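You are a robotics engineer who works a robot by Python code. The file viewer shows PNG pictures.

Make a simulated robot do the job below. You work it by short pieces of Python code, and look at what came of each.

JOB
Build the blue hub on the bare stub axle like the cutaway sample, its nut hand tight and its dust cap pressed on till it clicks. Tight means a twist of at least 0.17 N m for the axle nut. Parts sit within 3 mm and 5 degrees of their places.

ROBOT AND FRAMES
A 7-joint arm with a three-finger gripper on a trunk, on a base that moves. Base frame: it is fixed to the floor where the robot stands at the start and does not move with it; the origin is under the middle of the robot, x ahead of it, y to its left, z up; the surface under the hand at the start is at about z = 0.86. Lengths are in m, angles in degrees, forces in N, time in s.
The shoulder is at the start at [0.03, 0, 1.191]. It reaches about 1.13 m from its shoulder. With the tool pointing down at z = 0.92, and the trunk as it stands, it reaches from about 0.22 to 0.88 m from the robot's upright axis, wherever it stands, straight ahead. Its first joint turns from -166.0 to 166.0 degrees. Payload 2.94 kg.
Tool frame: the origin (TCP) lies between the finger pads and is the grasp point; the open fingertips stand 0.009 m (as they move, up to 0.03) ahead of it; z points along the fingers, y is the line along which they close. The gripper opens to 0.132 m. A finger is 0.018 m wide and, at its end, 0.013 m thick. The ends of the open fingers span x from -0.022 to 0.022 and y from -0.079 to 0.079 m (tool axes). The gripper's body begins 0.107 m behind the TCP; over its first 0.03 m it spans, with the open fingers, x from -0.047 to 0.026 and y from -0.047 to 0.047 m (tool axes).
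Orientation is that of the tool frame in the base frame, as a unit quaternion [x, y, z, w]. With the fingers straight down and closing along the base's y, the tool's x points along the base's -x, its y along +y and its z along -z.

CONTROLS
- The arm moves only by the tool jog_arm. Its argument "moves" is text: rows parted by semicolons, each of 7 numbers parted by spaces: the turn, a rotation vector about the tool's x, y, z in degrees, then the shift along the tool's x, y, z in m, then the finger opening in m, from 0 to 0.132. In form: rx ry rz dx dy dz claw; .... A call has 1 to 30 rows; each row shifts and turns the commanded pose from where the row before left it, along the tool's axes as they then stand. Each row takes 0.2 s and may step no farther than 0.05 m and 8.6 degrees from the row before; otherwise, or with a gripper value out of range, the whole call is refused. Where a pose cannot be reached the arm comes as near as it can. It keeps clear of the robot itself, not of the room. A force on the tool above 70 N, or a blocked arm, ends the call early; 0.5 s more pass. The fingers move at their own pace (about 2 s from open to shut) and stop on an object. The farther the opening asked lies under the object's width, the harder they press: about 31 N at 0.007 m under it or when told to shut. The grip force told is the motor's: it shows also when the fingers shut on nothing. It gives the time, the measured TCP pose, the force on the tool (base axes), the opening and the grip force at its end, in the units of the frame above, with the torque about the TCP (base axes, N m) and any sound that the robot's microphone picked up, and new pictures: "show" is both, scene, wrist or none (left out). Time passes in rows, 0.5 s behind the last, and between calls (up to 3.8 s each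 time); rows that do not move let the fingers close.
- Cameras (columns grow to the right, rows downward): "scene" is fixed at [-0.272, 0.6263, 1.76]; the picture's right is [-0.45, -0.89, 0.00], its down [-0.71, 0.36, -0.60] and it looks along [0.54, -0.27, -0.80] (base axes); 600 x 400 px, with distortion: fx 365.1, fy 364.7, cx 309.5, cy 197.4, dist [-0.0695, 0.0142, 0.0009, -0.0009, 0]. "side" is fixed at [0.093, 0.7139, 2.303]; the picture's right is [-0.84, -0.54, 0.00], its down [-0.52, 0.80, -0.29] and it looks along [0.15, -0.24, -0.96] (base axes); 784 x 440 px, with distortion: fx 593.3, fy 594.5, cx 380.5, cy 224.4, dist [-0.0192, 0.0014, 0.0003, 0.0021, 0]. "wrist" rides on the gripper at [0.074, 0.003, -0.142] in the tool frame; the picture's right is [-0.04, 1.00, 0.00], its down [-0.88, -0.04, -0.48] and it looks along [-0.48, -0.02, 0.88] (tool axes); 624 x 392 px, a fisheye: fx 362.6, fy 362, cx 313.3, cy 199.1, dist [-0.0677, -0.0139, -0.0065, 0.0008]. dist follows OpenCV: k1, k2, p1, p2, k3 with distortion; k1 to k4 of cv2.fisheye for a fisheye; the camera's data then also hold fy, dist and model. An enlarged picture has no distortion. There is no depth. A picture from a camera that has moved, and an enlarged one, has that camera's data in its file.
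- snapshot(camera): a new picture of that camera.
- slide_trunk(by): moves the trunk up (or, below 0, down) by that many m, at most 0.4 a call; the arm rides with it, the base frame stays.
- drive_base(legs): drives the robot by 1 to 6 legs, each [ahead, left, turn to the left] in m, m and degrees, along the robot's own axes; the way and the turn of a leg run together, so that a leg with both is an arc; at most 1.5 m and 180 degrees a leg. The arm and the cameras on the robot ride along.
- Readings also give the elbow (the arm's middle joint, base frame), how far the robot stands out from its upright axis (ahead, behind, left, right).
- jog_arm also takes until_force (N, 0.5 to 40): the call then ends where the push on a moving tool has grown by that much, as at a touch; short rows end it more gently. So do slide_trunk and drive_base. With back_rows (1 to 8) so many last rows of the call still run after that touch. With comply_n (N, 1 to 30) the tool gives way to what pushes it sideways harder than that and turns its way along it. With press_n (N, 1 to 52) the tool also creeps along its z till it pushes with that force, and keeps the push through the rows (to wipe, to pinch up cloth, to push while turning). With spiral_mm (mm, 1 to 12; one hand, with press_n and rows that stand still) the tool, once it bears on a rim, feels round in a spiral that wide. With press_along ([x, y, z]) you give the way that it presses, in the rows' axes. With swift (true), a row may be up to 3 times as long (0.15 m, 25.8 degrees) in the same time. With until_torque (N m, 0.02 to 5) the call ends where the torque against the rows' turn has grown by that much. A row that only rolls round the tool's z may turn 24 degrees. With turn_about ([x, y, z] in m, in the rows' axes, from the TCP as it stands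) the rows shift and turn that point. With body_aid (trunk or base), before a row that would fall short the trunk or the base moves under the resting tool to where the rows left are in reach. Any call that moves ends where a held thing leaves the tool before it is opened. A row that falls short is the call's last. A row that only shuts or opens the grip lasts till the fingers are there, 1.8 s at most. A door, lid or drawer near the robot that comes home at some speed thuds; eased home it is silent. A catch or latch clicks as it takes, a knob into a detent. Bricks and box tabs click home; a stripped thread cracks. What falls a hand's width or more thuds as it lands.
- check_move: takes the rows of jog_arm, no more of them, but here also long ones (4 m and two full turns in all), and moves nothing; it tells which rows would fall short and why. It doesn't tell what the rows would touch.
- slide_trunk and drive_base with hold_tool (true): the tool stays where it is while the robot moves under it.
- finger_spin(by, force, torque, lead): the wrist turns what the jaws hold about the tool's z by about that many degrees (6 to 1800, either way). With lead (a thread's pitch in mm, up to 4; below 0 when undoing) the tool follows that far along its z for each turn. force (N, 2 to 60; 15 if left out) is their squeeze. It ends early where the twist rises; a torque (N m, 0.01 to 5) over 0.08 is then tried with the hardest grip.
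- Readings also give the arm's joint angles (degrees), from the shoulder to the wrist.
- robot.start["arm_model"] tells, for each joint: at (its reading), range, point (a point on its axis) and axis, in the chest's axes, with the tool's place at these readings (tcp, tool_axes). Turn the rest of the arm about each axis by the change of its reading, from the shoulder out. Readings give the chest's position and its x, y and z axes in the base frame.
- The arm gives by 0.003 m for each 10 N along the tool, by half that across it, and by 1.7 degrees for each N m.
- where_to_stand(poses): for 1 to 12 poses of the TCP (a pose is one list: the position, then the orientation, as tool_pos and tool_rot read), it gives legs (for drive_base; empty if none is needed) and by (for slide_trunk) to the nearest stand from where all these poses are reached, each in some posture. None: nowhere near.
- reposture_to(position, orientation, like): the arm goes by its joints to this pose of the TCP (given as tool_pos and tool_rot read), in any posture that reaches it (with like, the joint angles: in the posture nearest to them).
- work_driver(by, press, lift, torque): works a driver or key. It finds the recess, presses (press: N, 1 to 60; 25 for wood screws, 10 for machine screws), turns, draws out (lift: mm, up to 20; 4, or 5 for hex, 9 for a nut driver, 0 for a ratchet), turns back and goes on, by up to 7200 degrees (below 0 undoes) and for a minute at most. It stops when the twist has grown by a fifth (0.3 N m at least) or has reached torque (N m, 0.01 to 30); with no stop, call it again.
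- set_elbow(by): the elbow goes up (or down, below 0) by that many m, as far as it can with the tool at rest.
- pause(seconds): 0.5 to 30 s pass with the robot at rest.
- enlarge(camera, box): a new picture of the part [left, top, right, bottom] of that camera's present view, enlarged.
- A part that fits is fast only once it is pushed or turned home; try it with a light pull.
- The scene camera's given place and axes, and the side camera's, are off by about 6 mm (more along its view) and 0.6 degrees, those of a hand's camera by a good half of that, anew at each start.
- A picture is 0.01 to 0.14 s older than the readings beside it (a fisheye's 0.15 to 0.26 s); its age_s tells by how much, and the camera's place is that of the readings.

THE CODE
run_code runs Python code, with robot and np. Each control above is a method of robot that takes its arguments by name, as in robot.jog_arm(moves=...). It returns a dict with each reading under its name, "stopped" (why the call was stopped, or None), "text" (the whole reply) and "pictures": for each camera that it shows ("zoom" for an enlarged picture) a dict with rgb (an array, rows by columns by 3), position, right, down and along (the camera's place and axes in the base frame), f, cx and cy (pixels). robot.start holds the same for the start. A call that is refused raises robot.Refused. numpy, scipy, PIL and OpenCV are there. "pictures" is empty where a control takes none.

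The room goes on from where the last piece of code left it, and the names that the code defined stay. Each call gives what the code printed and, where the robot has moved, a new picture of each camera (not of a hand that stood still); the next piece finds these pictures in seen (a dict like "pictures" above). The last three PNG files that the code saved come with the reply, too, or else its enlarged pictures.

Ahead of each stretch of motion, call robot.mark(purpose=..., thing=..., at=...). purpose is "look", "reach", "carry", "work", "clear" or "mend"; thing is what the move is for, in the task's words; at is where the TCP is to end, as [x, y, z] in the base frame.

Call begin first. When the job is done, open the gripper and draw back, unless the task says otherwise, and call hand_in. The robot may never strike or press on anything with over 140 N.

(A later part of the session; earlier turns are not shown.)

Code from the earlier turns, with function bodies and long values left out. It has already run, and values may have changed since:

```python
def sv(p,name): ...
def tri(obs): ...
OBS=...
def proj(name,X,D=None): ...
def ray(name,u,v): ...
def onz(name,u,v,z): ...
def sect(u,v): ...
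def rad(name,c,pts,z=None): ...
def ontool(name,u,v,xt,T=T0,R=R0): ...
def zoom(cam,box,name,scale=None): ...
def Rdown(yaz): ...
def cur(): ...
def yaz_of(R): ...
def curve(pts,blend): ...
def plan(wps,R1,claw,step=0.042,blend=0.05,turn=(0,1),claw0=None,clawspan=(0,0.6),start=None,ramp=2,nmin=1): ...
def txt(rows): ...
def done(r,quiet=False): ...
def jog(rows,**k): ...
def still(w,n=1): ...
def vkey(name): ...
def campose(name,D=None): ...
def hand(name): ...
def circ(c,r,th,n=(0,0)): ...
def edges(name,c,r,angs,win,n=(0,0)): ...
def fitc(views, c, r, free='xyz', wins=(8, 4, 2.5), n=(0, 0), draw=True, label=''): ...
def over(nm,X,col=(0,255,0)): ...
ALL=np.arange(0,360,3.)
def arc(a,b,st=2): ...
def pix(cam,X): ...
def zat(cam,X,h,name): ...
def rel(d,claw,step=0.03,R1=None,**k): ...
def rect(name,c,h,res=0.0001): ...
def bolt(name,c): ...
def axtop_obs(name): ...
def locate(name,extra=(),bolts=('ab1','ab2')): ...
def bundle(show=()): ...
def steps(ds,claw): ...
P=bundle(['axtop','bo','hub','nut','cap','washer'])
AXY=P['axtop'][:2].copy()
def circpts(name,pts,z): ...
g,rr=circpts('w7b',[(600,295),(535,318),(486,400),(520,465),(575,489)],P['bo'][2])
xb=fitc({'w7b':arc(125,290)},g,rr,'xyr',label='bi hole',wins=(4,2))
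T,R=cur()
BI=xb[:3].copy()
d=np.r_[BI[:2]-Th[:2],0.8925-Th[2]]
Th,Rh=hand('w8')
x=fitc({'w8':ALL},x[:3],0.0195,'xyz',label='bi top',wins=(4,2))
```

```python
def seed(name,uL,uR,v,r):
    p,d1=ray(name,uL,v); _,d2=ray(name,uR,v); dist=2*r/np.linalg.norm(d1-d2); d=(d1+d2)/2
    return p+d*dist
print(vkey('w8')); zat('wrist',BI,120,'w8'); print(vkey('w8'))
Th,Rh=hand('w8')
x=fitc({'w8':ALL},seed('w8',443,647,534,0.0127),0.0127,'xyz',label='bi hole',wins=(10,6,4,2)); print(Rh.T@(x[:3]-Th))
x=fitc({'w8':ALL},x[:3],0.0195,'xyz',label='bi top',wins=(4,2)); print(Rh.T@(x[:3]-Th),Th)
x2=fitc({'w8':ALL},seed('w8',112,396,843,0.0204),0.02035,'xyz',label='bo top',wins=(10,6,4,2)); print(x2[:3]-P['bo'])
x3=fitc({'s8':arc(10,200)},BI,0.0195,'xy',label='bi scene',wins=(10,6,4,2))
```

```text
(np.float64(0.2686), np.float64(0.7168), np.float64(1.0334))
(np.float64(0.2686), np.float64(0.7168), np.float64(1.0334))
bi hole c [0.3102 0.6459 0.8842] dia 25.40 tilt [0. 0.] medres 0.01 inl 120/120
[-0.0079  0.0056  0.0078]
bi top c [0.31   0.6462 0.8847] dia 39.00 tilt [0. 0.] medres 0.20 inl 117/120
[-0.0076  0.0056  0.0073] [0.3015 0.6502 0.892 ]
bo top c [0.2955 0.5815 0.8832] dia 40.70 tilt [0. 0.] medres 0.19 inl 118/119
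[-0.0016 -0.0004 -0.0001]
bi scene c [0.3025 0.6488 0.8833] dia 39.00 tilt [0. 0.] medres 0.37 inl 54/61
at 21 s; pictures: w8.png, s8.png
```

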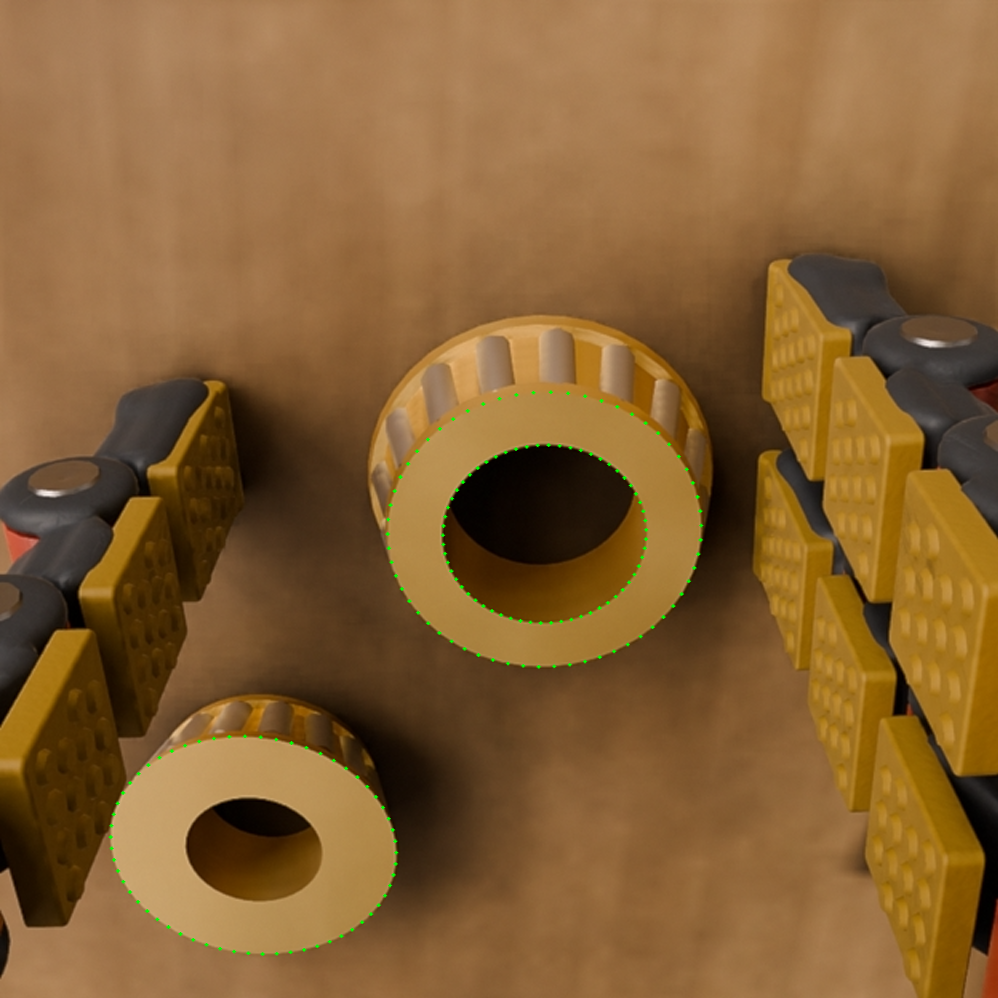

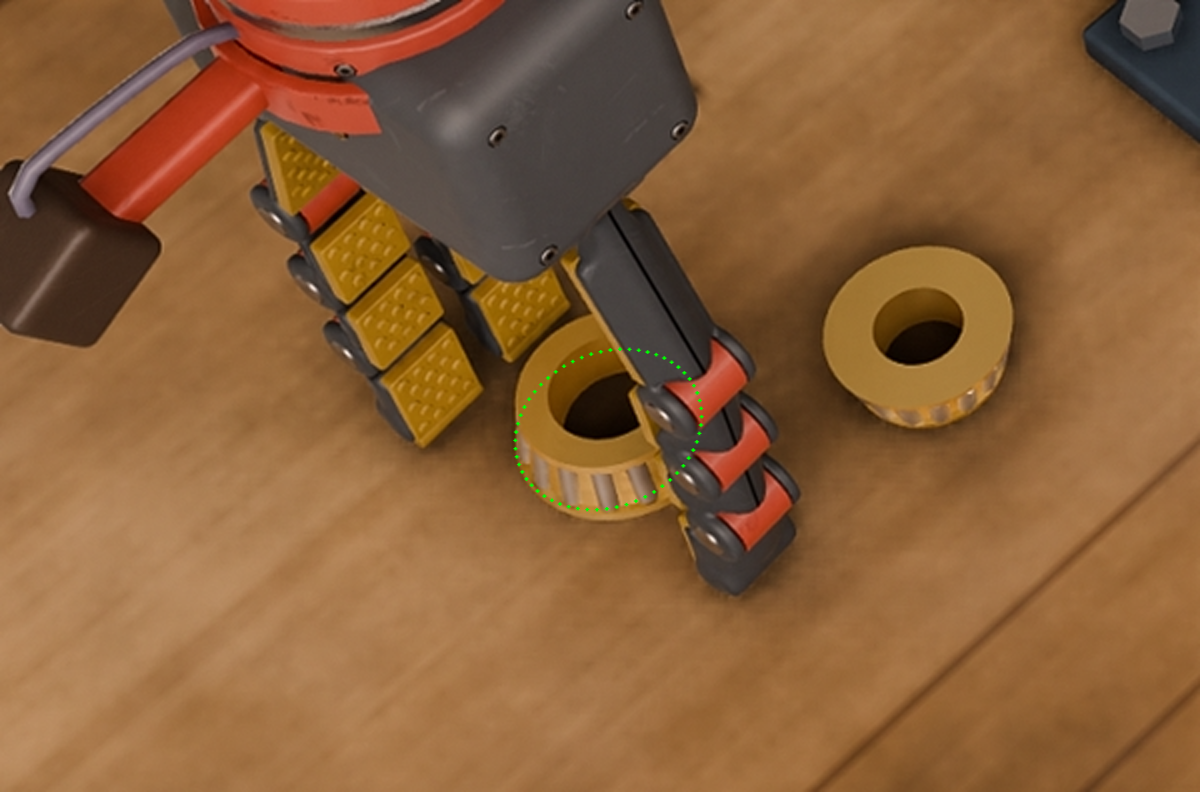

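```python
zat('scene',BI+[0,0,.01],30,'s8')
x3=fitc({'s8':arc(10,200)},[0.3117,0.6465,0.8833],0.0127,'xy',label='bi scene',wins=(10,6,4,2))
assert np.linalg.norm(x3[:2]-[0.3117,0.6465])<0.0015
robot.mark(purpose='reach',thing='big inner bearing',at=[0.310,0.646,0.890])
r=jog([[0,0,0,-0.0039,0.0026,-0.0004,0.068],[0,0,0,-0.0039,0.0026,-0.0003,0.068]]+still(0.036,2))
zat('wrist',x3[:3],100,'w9'); zat('scene',x3[:3]+[0,0,.01],30,'s9')
Th,Rh=hand('w9')
x=fitc({'w9':ALL},Th+Rh@[0,0.0004,0.0083],0.0127,'xyz',label='bi hole',wins=(14,8,4,2)); print(Rh.T@(x[:3]-Th))
```

```text
bi scene c [0.3123 0.646  0.8833] dia 25.40 tilt [0. 0.] medres 0.10 inl 95/95
time_s: 23.1
tool_pos: [0.3095, 0.6466, 0.8919]
tool_rot: [0.515, 0.857, 0.002, 0.0]
wrist_force: [-0.1, -0.2, 1.8]
mean force: [0.04, 0.41, 1.17]
moment: [0.03, -0.01, -0.02]
gripper_width: 0.044
grip_force: 28.7
joint angles: [-66.7, 40.5, 24.8, 67.7, -0.1, 46.6, 128.8]
elbow: [0.1756, 0.3371, 1.4187]
joints allow a turn about the tool's z of: [40.0, -300.0]
trunk travel left (down, up): [-0.254, 0.286]
robot x, y, heading: [0.0006, -0.0002, 0.3]
stands out: [0.368, 0.27, 0.737, 0.27]
chest position: [0.0033, 0.0076, 1.1903]
chest axes: [[1.0, 0.0, -0.0027], [0.0, 1.0, -0.0062], [0.0027, 0.0062, 1.0]]
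yaz 27.99 tilt [0.1181 0.1965]
bi hole c [0.3123 0.6464 0.8831] dia 25.40 tilt [0. 0.] medres 0.01 inl 119/119
[-0.0009  0.0003  0.01  ]
at 23 s; pictures: scene, wrist, side, s8.png, s9.png, w9.png
```

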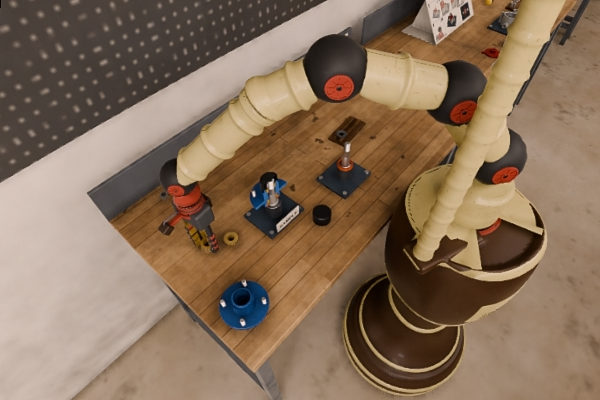

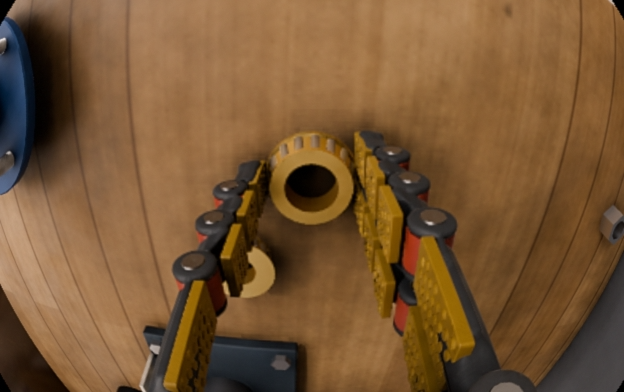

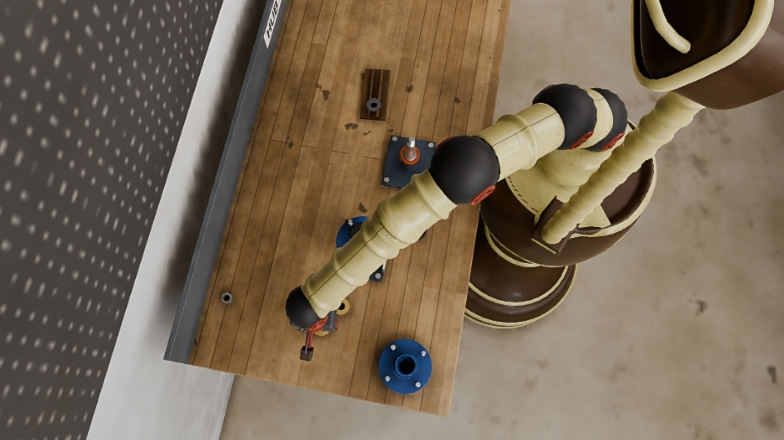

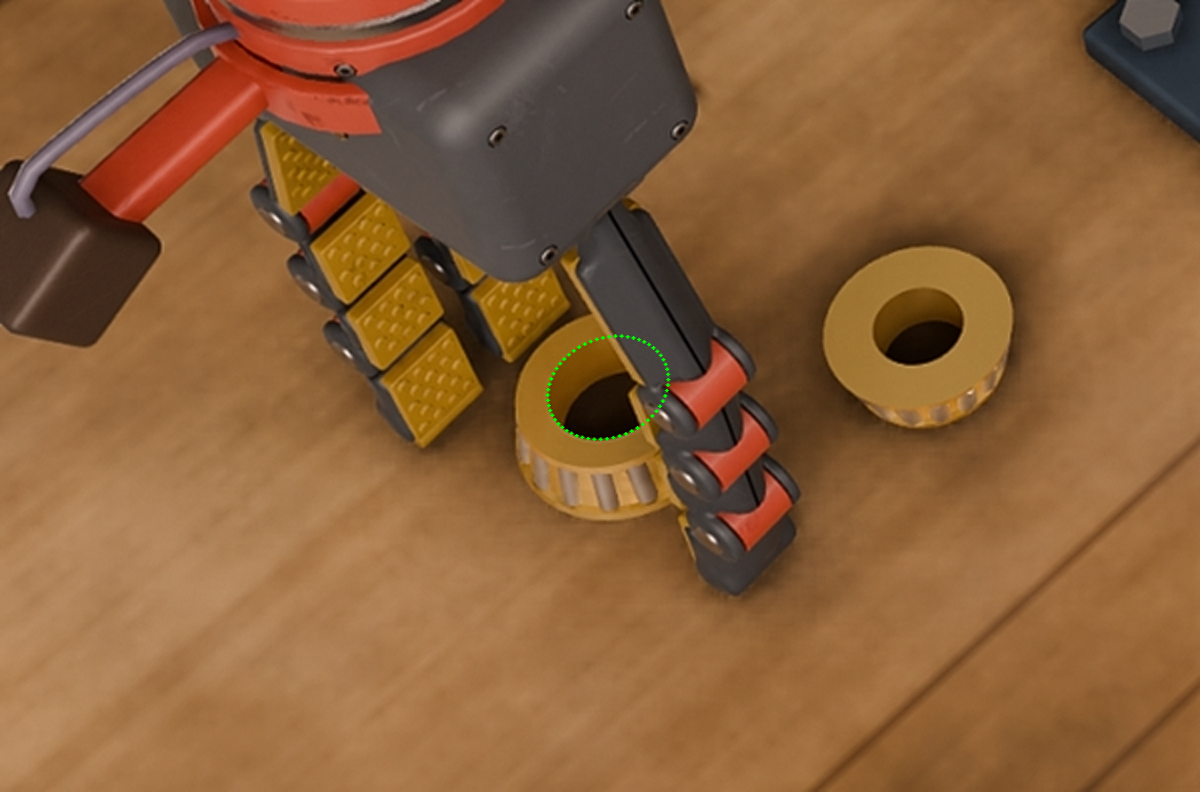

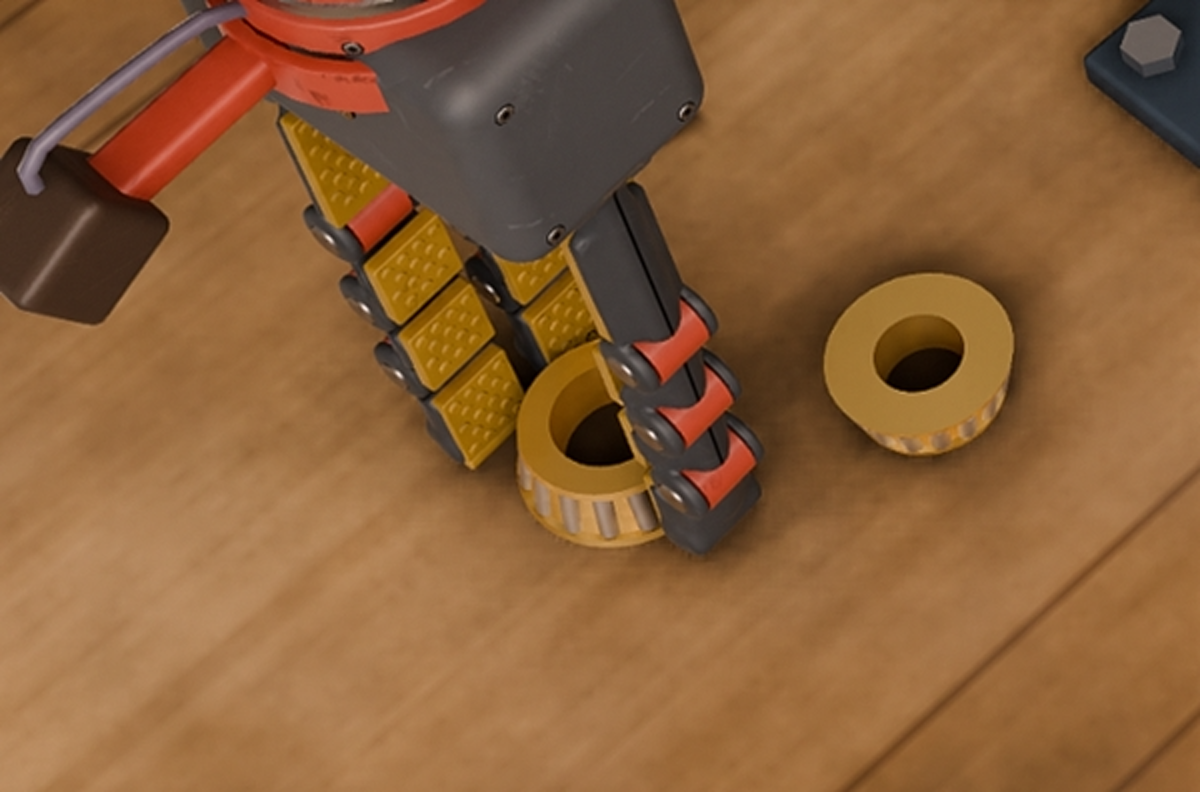

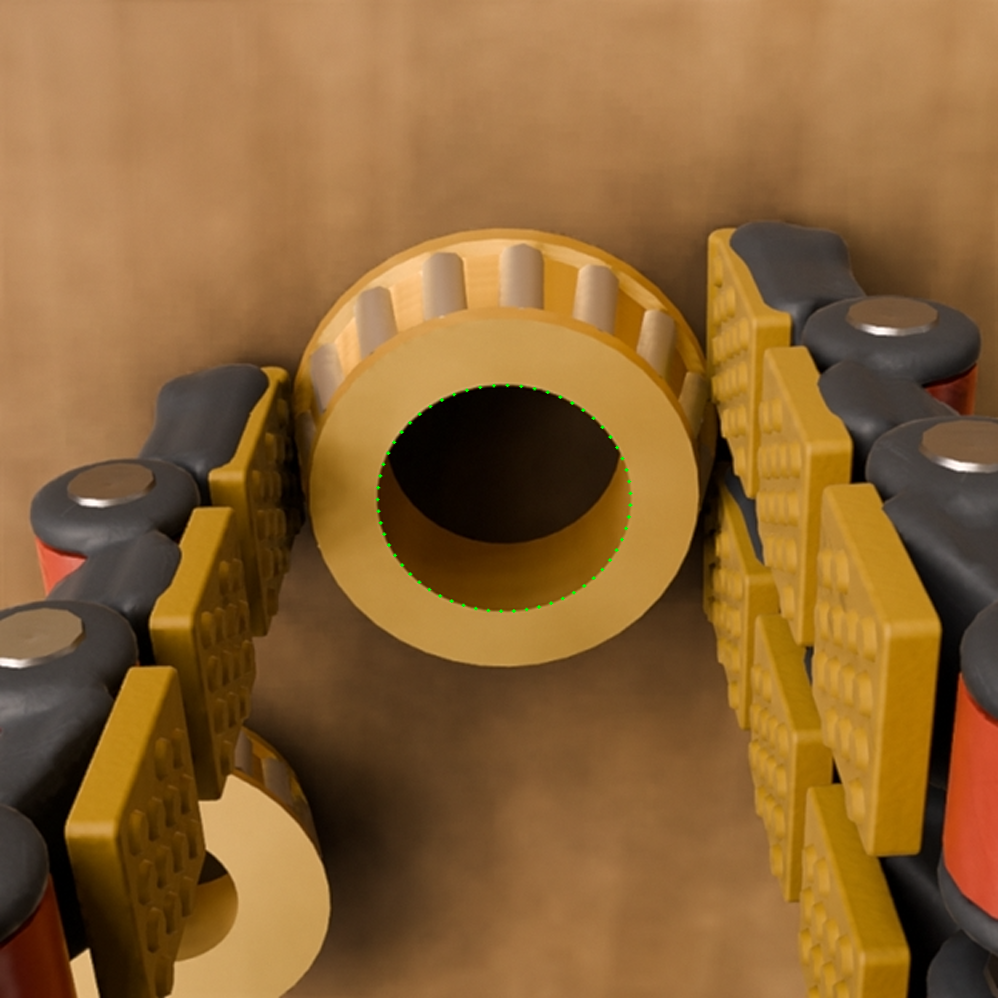

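```python
T,R=cur(); Th,Rh=hand('w9'); off=T[:2]-x[:2]
robot.mark(purpose='carry',thing='big inner bearing',at=[*AXY,0.960])
rows=plan([[T[0],T[1],1.088],[*(AXY+off*0.7),1.088],[*(AXY+off*0.7),1.060]],Rdown(28),0.036,blend=[0.11,0.05],step=0.042,ramp=3)
r=jog(rows)
def look_axle(i,z,h=90):
    zat('scene',[*AXY,z],30,'s%d'%i); zoom('wrist',[205,0,425,220],'w%db'%i); zat('wrist',[*AXY,z],h,'w%d'%i)
look_axle(10,1.04)
locate('w10b')
Th,Rh=hand('w10')
x=fitc({'w10':ALL},Th+Rh@[-0.0009,0.0003,0.010],0.0127,'xyz',label='bi hole',wins=(14,8,4,2),draw=False); print(Rh.T@(x[:3]-Th))
x=fitc({'w10':ALL,'s10':ALL},x[:3],0.0127,'xyzab',label='bi hole',wins=(4,2))
```

```text
time_s: 24.3
tool_pos: [0.308, 0.6475, 0.9501]
tool_rot: [0.515, 0.857, 0.0, 0.001]
wrist_force: [0.3, -0.4, -0.6]
moment: [-0.01, -0.02, 0.0]
gripper_width: 0.0333
grip_force: 0.1
joint angles: [-66.8, 36.6, 23.1, 68.7, -0.1, 51.2, 128.9]
elbow: [0.1669, 0.3188, 1.4488]
joints allow a turn about the tool's z of: [40.0, -300.0]
trunk travel left (down, up): [-0.254, 0.286]
robot x, y, heading: [0.0006, -0.0002, 0.3]
stands out: [0.366, 0.27, 0.738, 0.27]
chest position: [0.0034, 0.0076, 1.1902]
chest axes: [[1.0, 0.0, -0.0028], [0.0, 1.0, -0.0063], [0.0028, 0.0063, 1.0]]
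stopped in row 4: the held thing left the tool; the commanded pose is now the measured one
yaz 27.99 tilt [ 0.0982 -0.059 ]
Traceback (most recent call last):
  File "code32", line 8, in <module>
    look_axle(10,1.04)
    ~~~~~~~~~^^^^^^^^^
  File "code32", line 7, in look_axle
    zat('scene',[*AXY,z],30,'s%d'%i); zoom('wrist',[205,0,425,220],'w%db'%i); zat('wrist',[*AXY,z],h,'w%d'%i)
                                                                              ~~~^^^^^^^^^^^^^^^^^^^^^^^^^^^^
  File "code19", line 11, in zat
    return zoom(cam,[max(0,u-h),max(0,v-h),min(W,u+h),min(Hh,v+h)],name)
  File "code12", line 6, in zoom
    r=robot.enlarge(camera=cam,box=[int(round(b)) for b in box]); z=r['pictures']['zoom']; Z[name]=z; SC[name]=scale; CAM[name]=cam
Refused: 421 is not a number from 0 to 392
at 24 s; pictures: scene, wrist, side, s10.png, w10b.png
```

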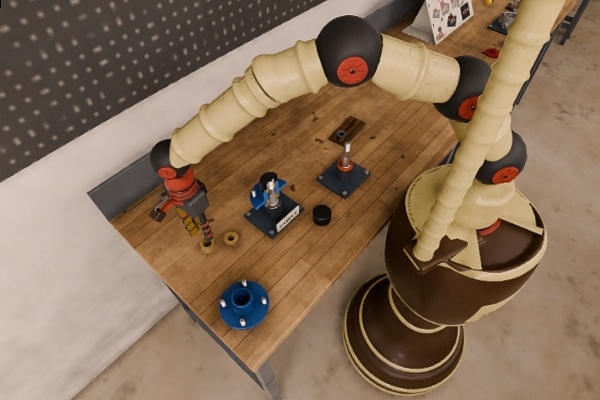

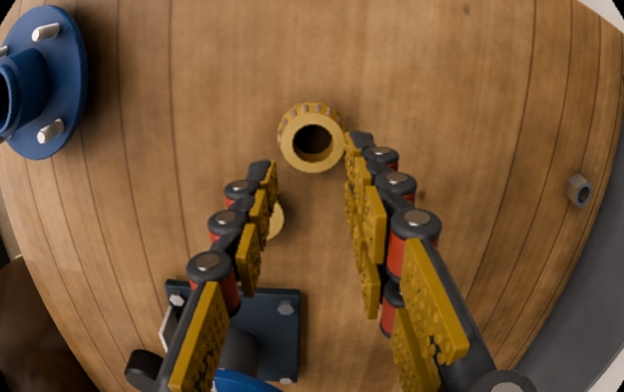

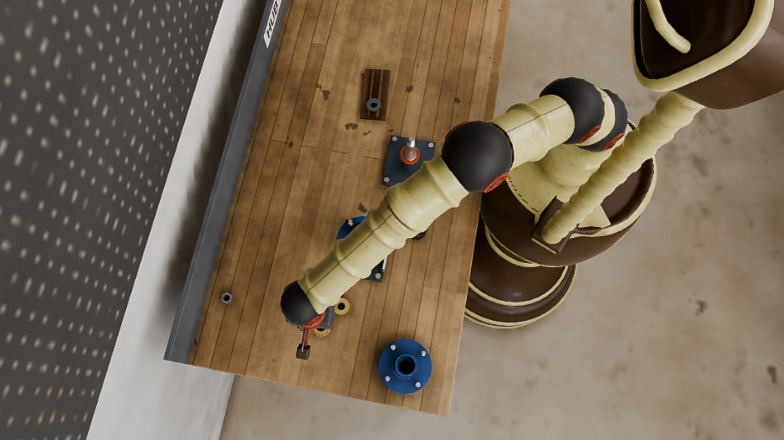

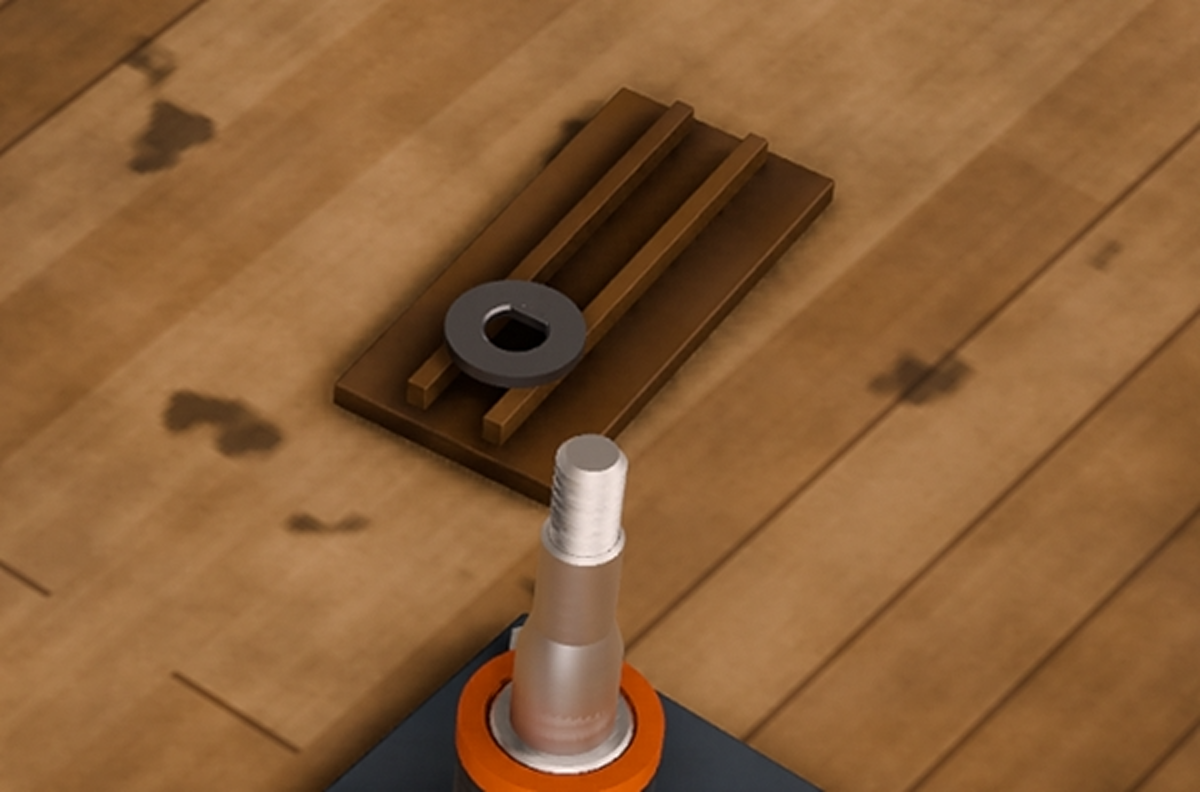

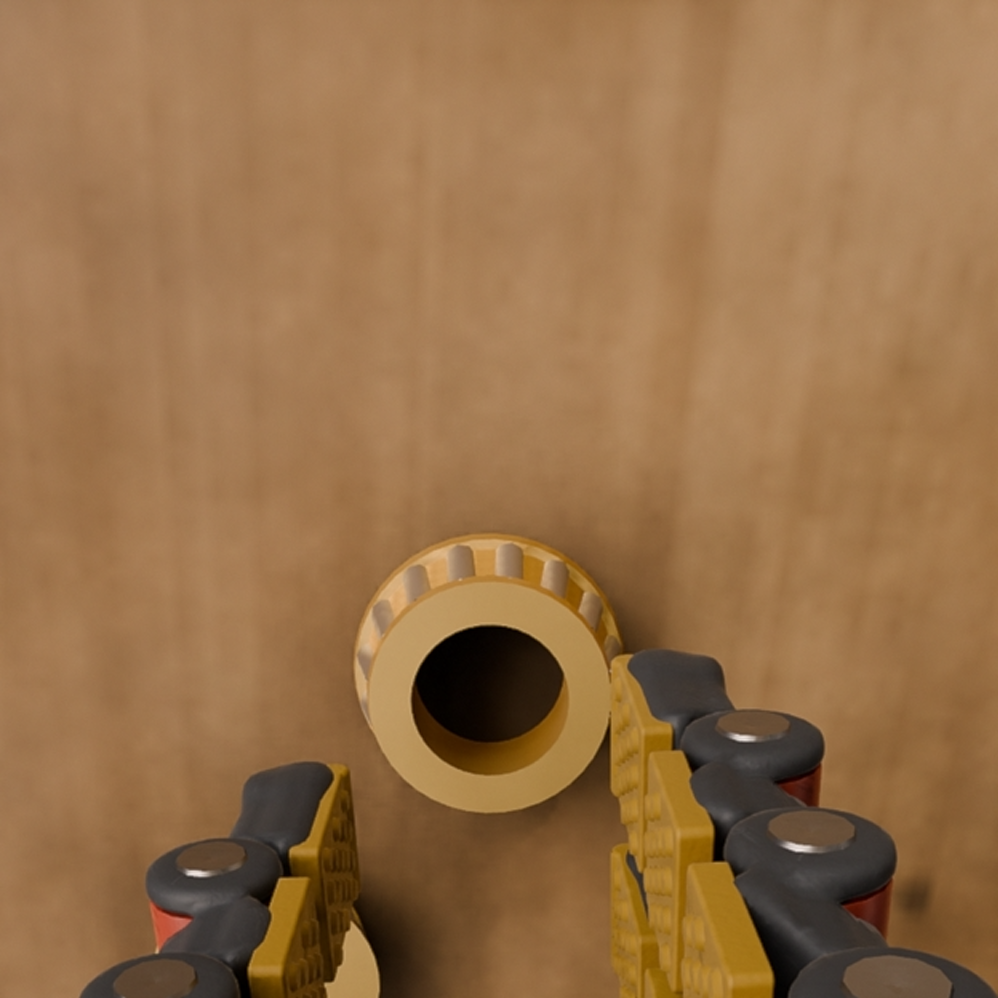

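```python
BI=np.array([0.3123,0.646,0.8833])
zat('scene',BI-[0,0,.005],16,'s11'); zat('wrist',BI,48,'w11'); zoom('scene',[258,183,288,207],'s11s')
fitc({'s9':arc(10,200)},BI,0.0127,'xy',label='before',wins=(6,4,2),draw=False)
x3=fitc({'s11':arc(90,300)},BI,0.0127,'xy',label='now',wins=(14,8,4,2),draw=False)
Th,Rh=hand('w11')
x=fitc({'w11':ALL},seed('w10b',412,568,699,0.0127),0.0127,'xyz',label='bi hole',wins=(14,8,4,2),draw=False); print(Rh.T@(x[:3]-Th),Th)
```

```text
before c [0.3121 0.6457 0.8833] dia 25.40 tilt [0. 0.] medres 0.10 inl 92/92
now c [0.3111 0.6469 0.8833] dia 25.40 tilt [0. 0.] medres 0.09 inl 102/102
bi hole c [0.3101 0.648  0.8833] dia 25.40 tilt [0. 0.] medres 0.16 inl 119/119
[0.0009 0.0012 0.0683] [0.3091 0.647  0.9517]
at 24 s; pictures: s11.png, w11.png, s11s.png
```

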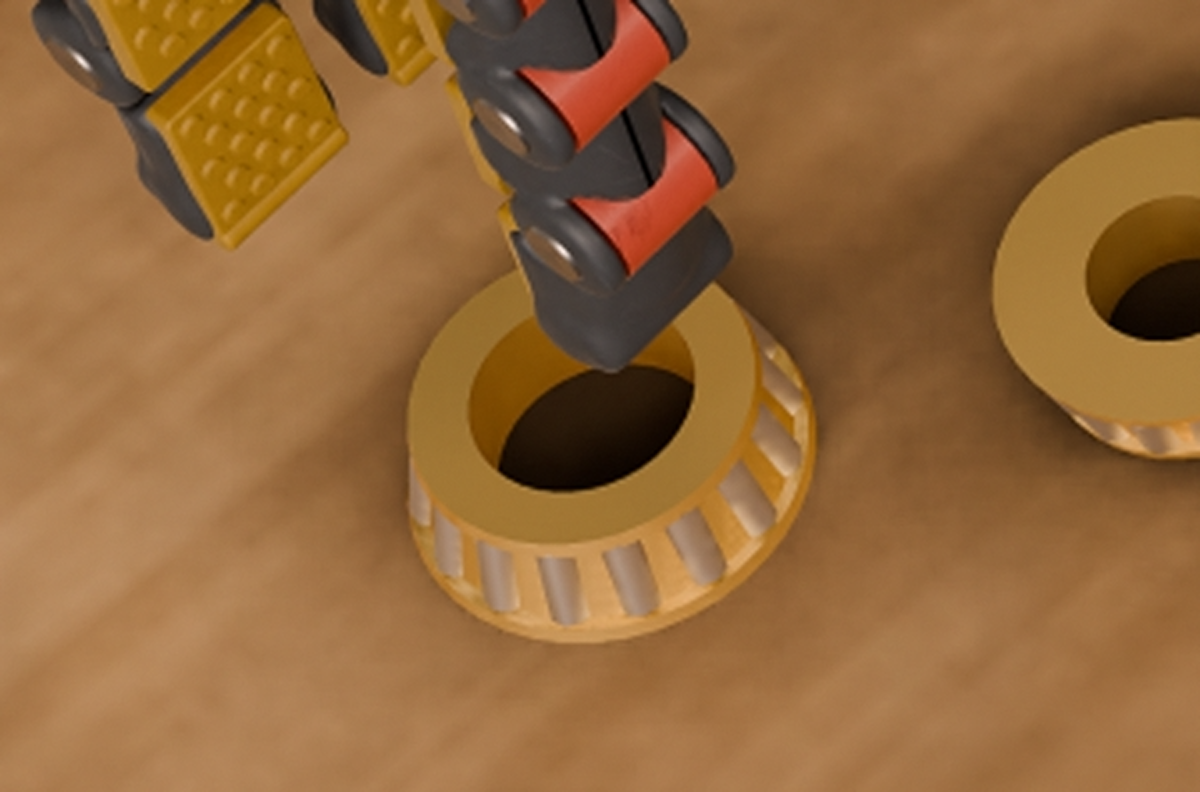

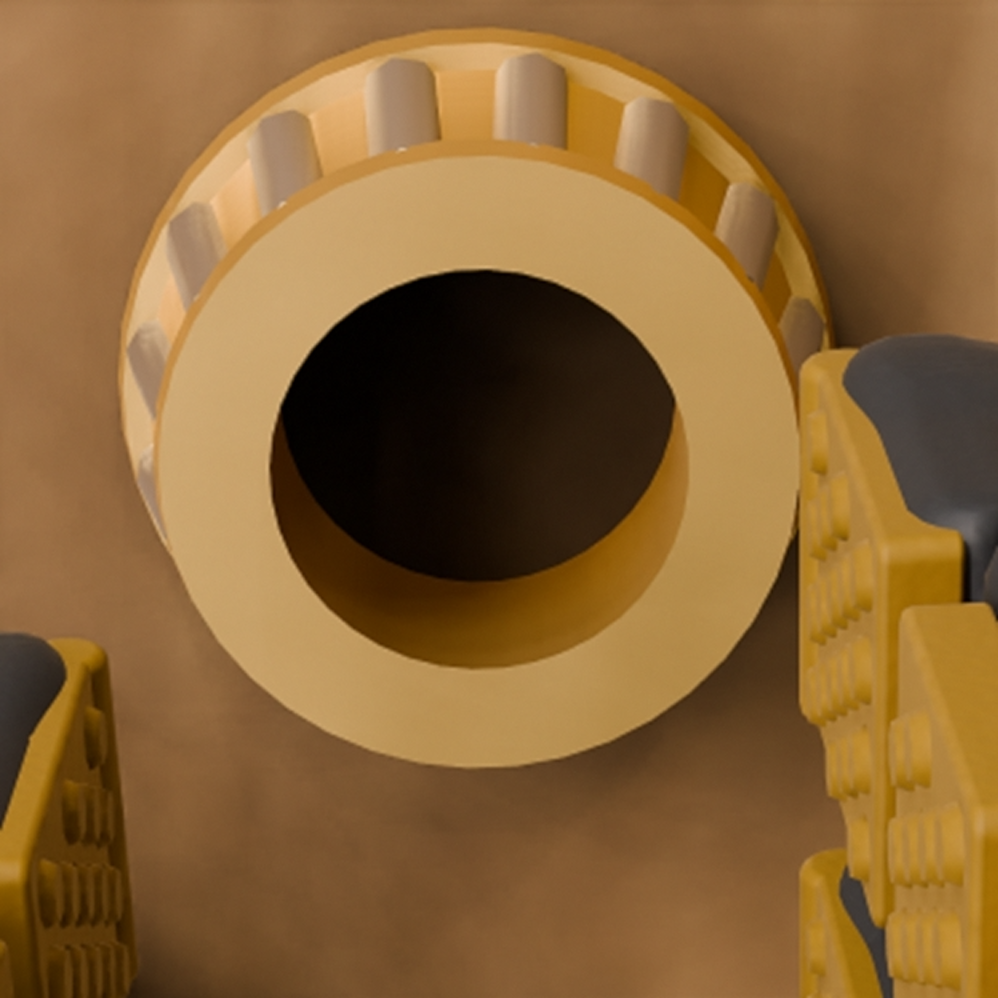

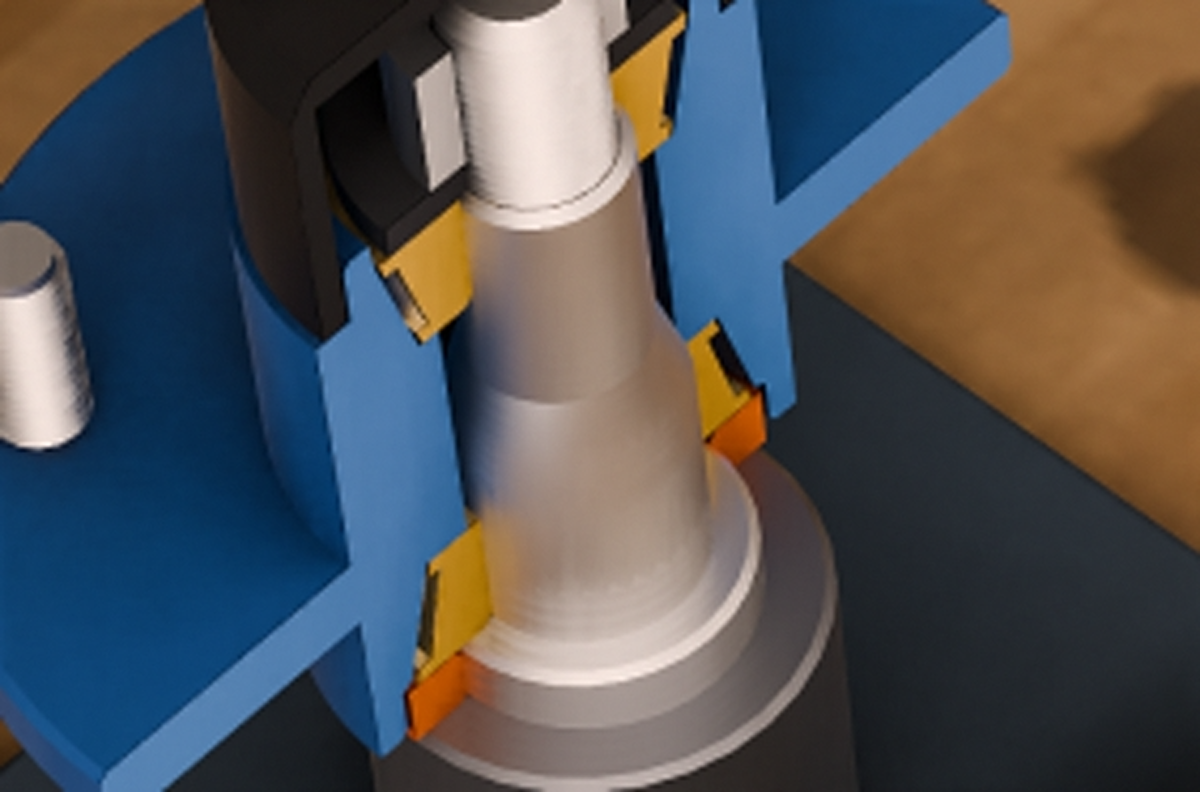

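```python
robot.mark(purpose='mend',thing='big inner bearing',at=[0.309,0.648,0.889])
w=0.056
rows=[[0,0,0,0.0003,0.0003,0.006,w]]*3+[[0,0,0,0,0,0.012,w]]*3+[[0,0,0,0,0,0.002,w]]*7
r=jog(rows,until_force=2.5)
zat('wrist',BI,100,'w12'); zat('scene',BI+[0,0,.005],24,'s12')
Th,Rh=hand('w12')
x=fitc({'w12':ALL},Th+Rh@[0,0.0004,0.008],0.0127,'xyz',label='bi hole',wins=(14,8,4,2)); print(Rh.T@(x[:3]-Th),Th)
```

```text
time_s: 28.0
tool_pos: [0.3081, 0.6488, 0.8898]
tool_rot: [0.515, 0.857, -0.001, 0.001]
wrist_force: [0.0, -0.1, 1.0]
moment: [-0.02, 0.03, -0.01]
gripper_width: 0.0557
grip_force: 0.1
joint angles: [-66.8, 40.9, 24.8, 67.2, -0.1, 46.7, 128.9]
elbow: [0.1743, 0.3371, 1.413]
joints allow a turn about the tool's z of: [40.0, -300.0]
trunk travel left (down, up): [-0.254, 0.286]
robot x, y, heading: [0.0006, -0.0002, 0.3]
stands out: [0.367, 0.27, 0.739, 0.27]
chest position: [0.0034, 0.0076, 1.1903]
chest axes: [[1.0, 0.0, -0.0028], [0.0, 1.0, -0.0062], [0.0028, 0.0062, 1.0]]
stopped in row 11: the force on the tool changed by as much as was asked; the commanded pose now lies on the row's line, as far along as the tool got
yaz 27.99 tilt [ 0.0392 -0.1573]
bi hole c [0.3098 0.6483 0.8833] dia 25.40 tilt [0. 0.] medres 0.02 inl 120/120
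[-0.0016  0.0003  0.0076] [0.3088 0.6496 0.8909]
at 28 s; pictures: scene, wrist, side, s12.png, w12.png
```

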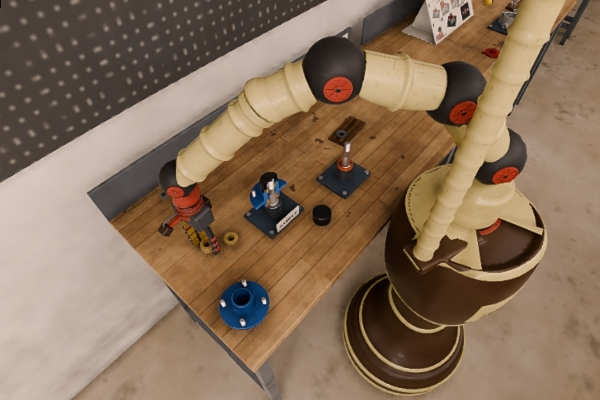

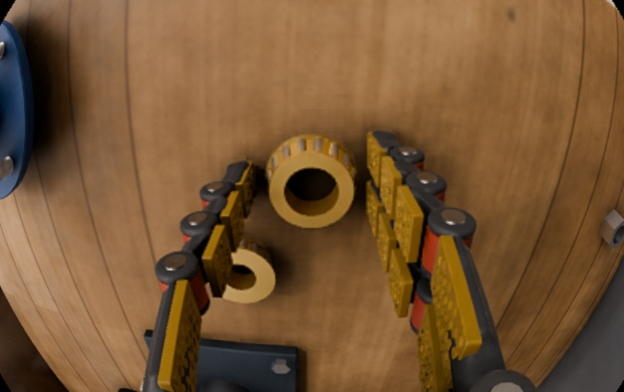

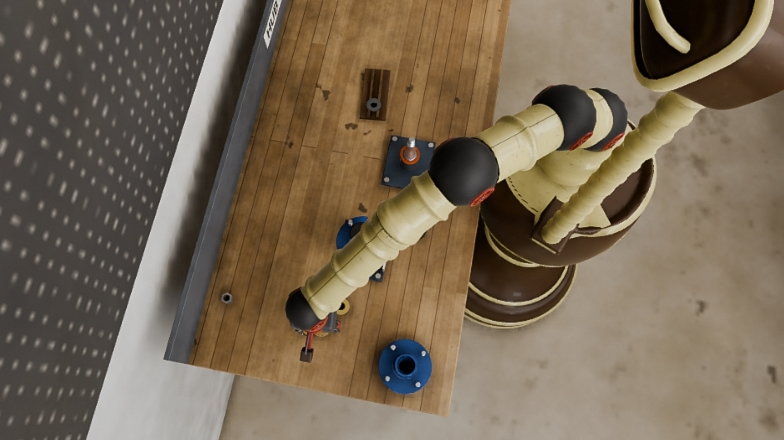

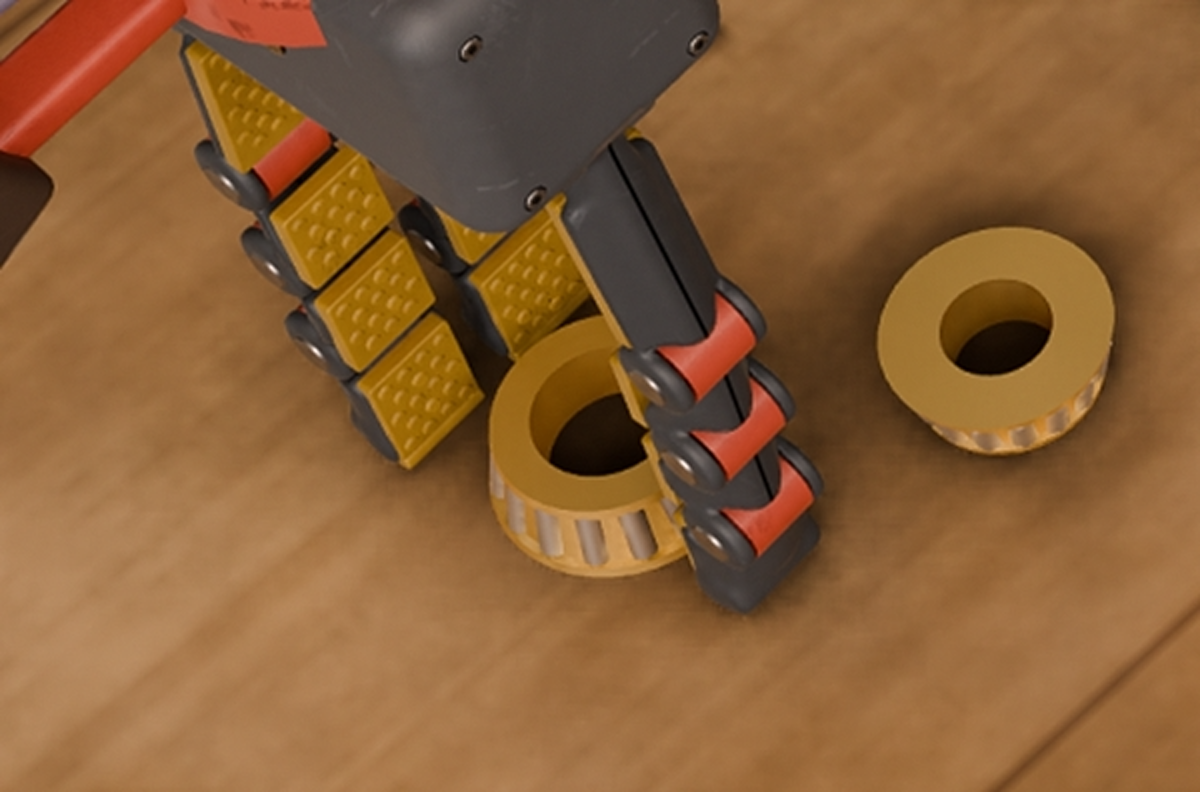

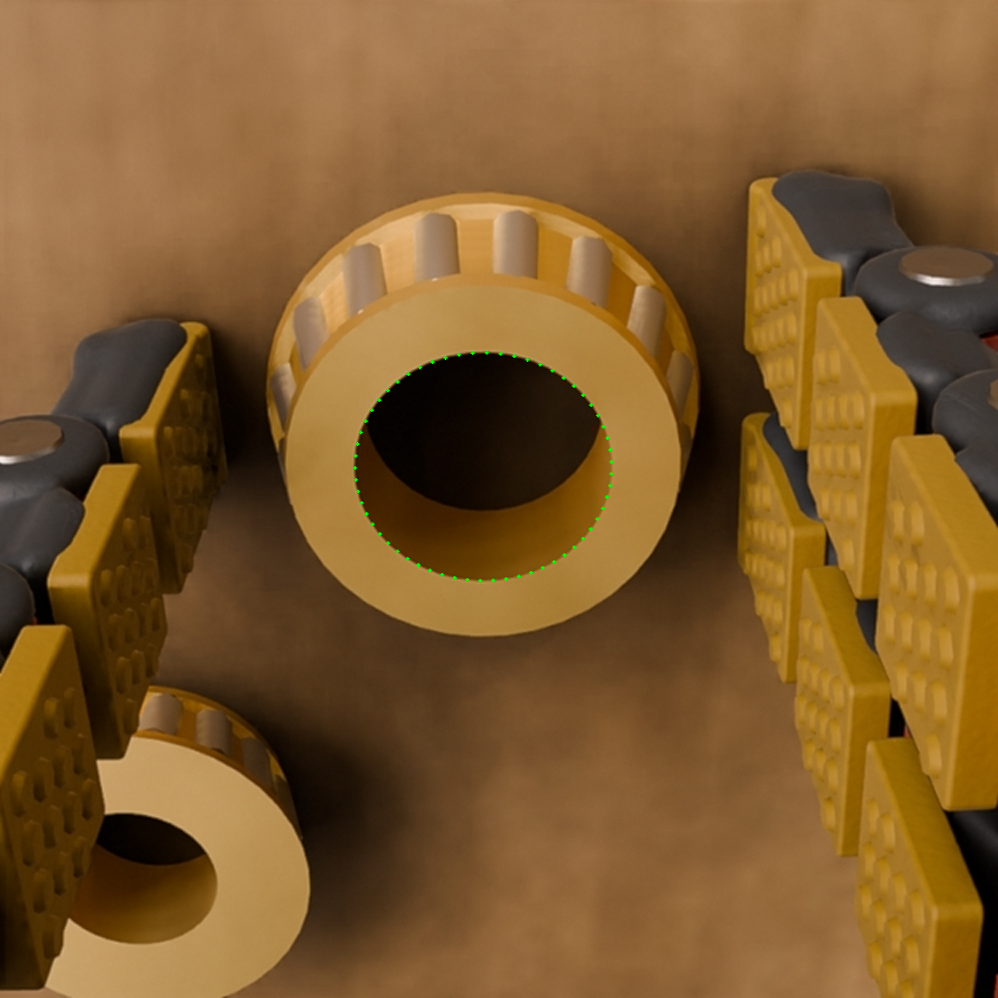

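```python
r=jog([[0,0,0,-0.0013,0,0.0004,0.056]]+still(0.037,4))
for i in range(2):
    r=done(robot.pause(seconds=0.5),quiet=True); print(r['time_s'],r['gripper_width'],r['grip_force'],r['wrist_force'],r.get('mean force'))
zat('wrist',BI,100,'w13'); zat('scene',BI+[0,0,.005],24,'s13')
Th,Rh=hand('w13')
x=fitc({'w13':ALL},Th+Rh@[0,0.0004,0.008],0.0127,'xyz',label='bi hole',wins=(14,8,4,2)); print(Rh.T@(x[:3]-Th),Th)
```

```text
time_s: 29.8
tool_pos: [0.309, 0.6473, 0.8897]
tool_rot: [0.515, 0.857, -0.001, 0.001]
wrist_force: [0.7, -0.2, 2.6]
mean force: [0.65, -0.13, 2.27]
moment: [0.02, 0.0, -0.01]
gripper_width: 0.0444
grip_force: 30.2
joint angles: [-66.7, 40.8, 24.8, 67.3, -0.1, 46.8, 128.9]
elbow: [0.1751, 0.3377, 1.4141]
joints allow a turn about the tool's z of: [40.0, -300.0]
trunk travel left (down, up): [-0.254, 0.286]
robot x, y, heading: [0.0006, -0.0002, 0.3]
stands out: [0.367, 0.27, 0.738, 0.27]
chest position: [0.0035, 0.0073, 1.1903]
chest axes: [[1.0, -0.0001, -0.0029], [0.0, 1.0, -0.0059], [0.0029, 0.0059, 1.0]]
yaz 27.99 tilt [ 0.0392 -0.1573]
30.3 0.0444 30.2 [1.2, -1.2, 2.8] [1.45, -0.51, 2.84]
30.8 0.0444 30.2 [0.6, -0.2, 2.4] [1.44, -0.57, 2.74]
bi hole c [0.3111 0.6467 0.8832] dia 25.40 tilt [0. 0.] medres 0.01 inl 119/119
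[0.0002 0.0003 0.0081] [0.3109 0.6465 0.8912]
at 31 s; pictures: scene, wrist, side, s13.png, w13.png
```

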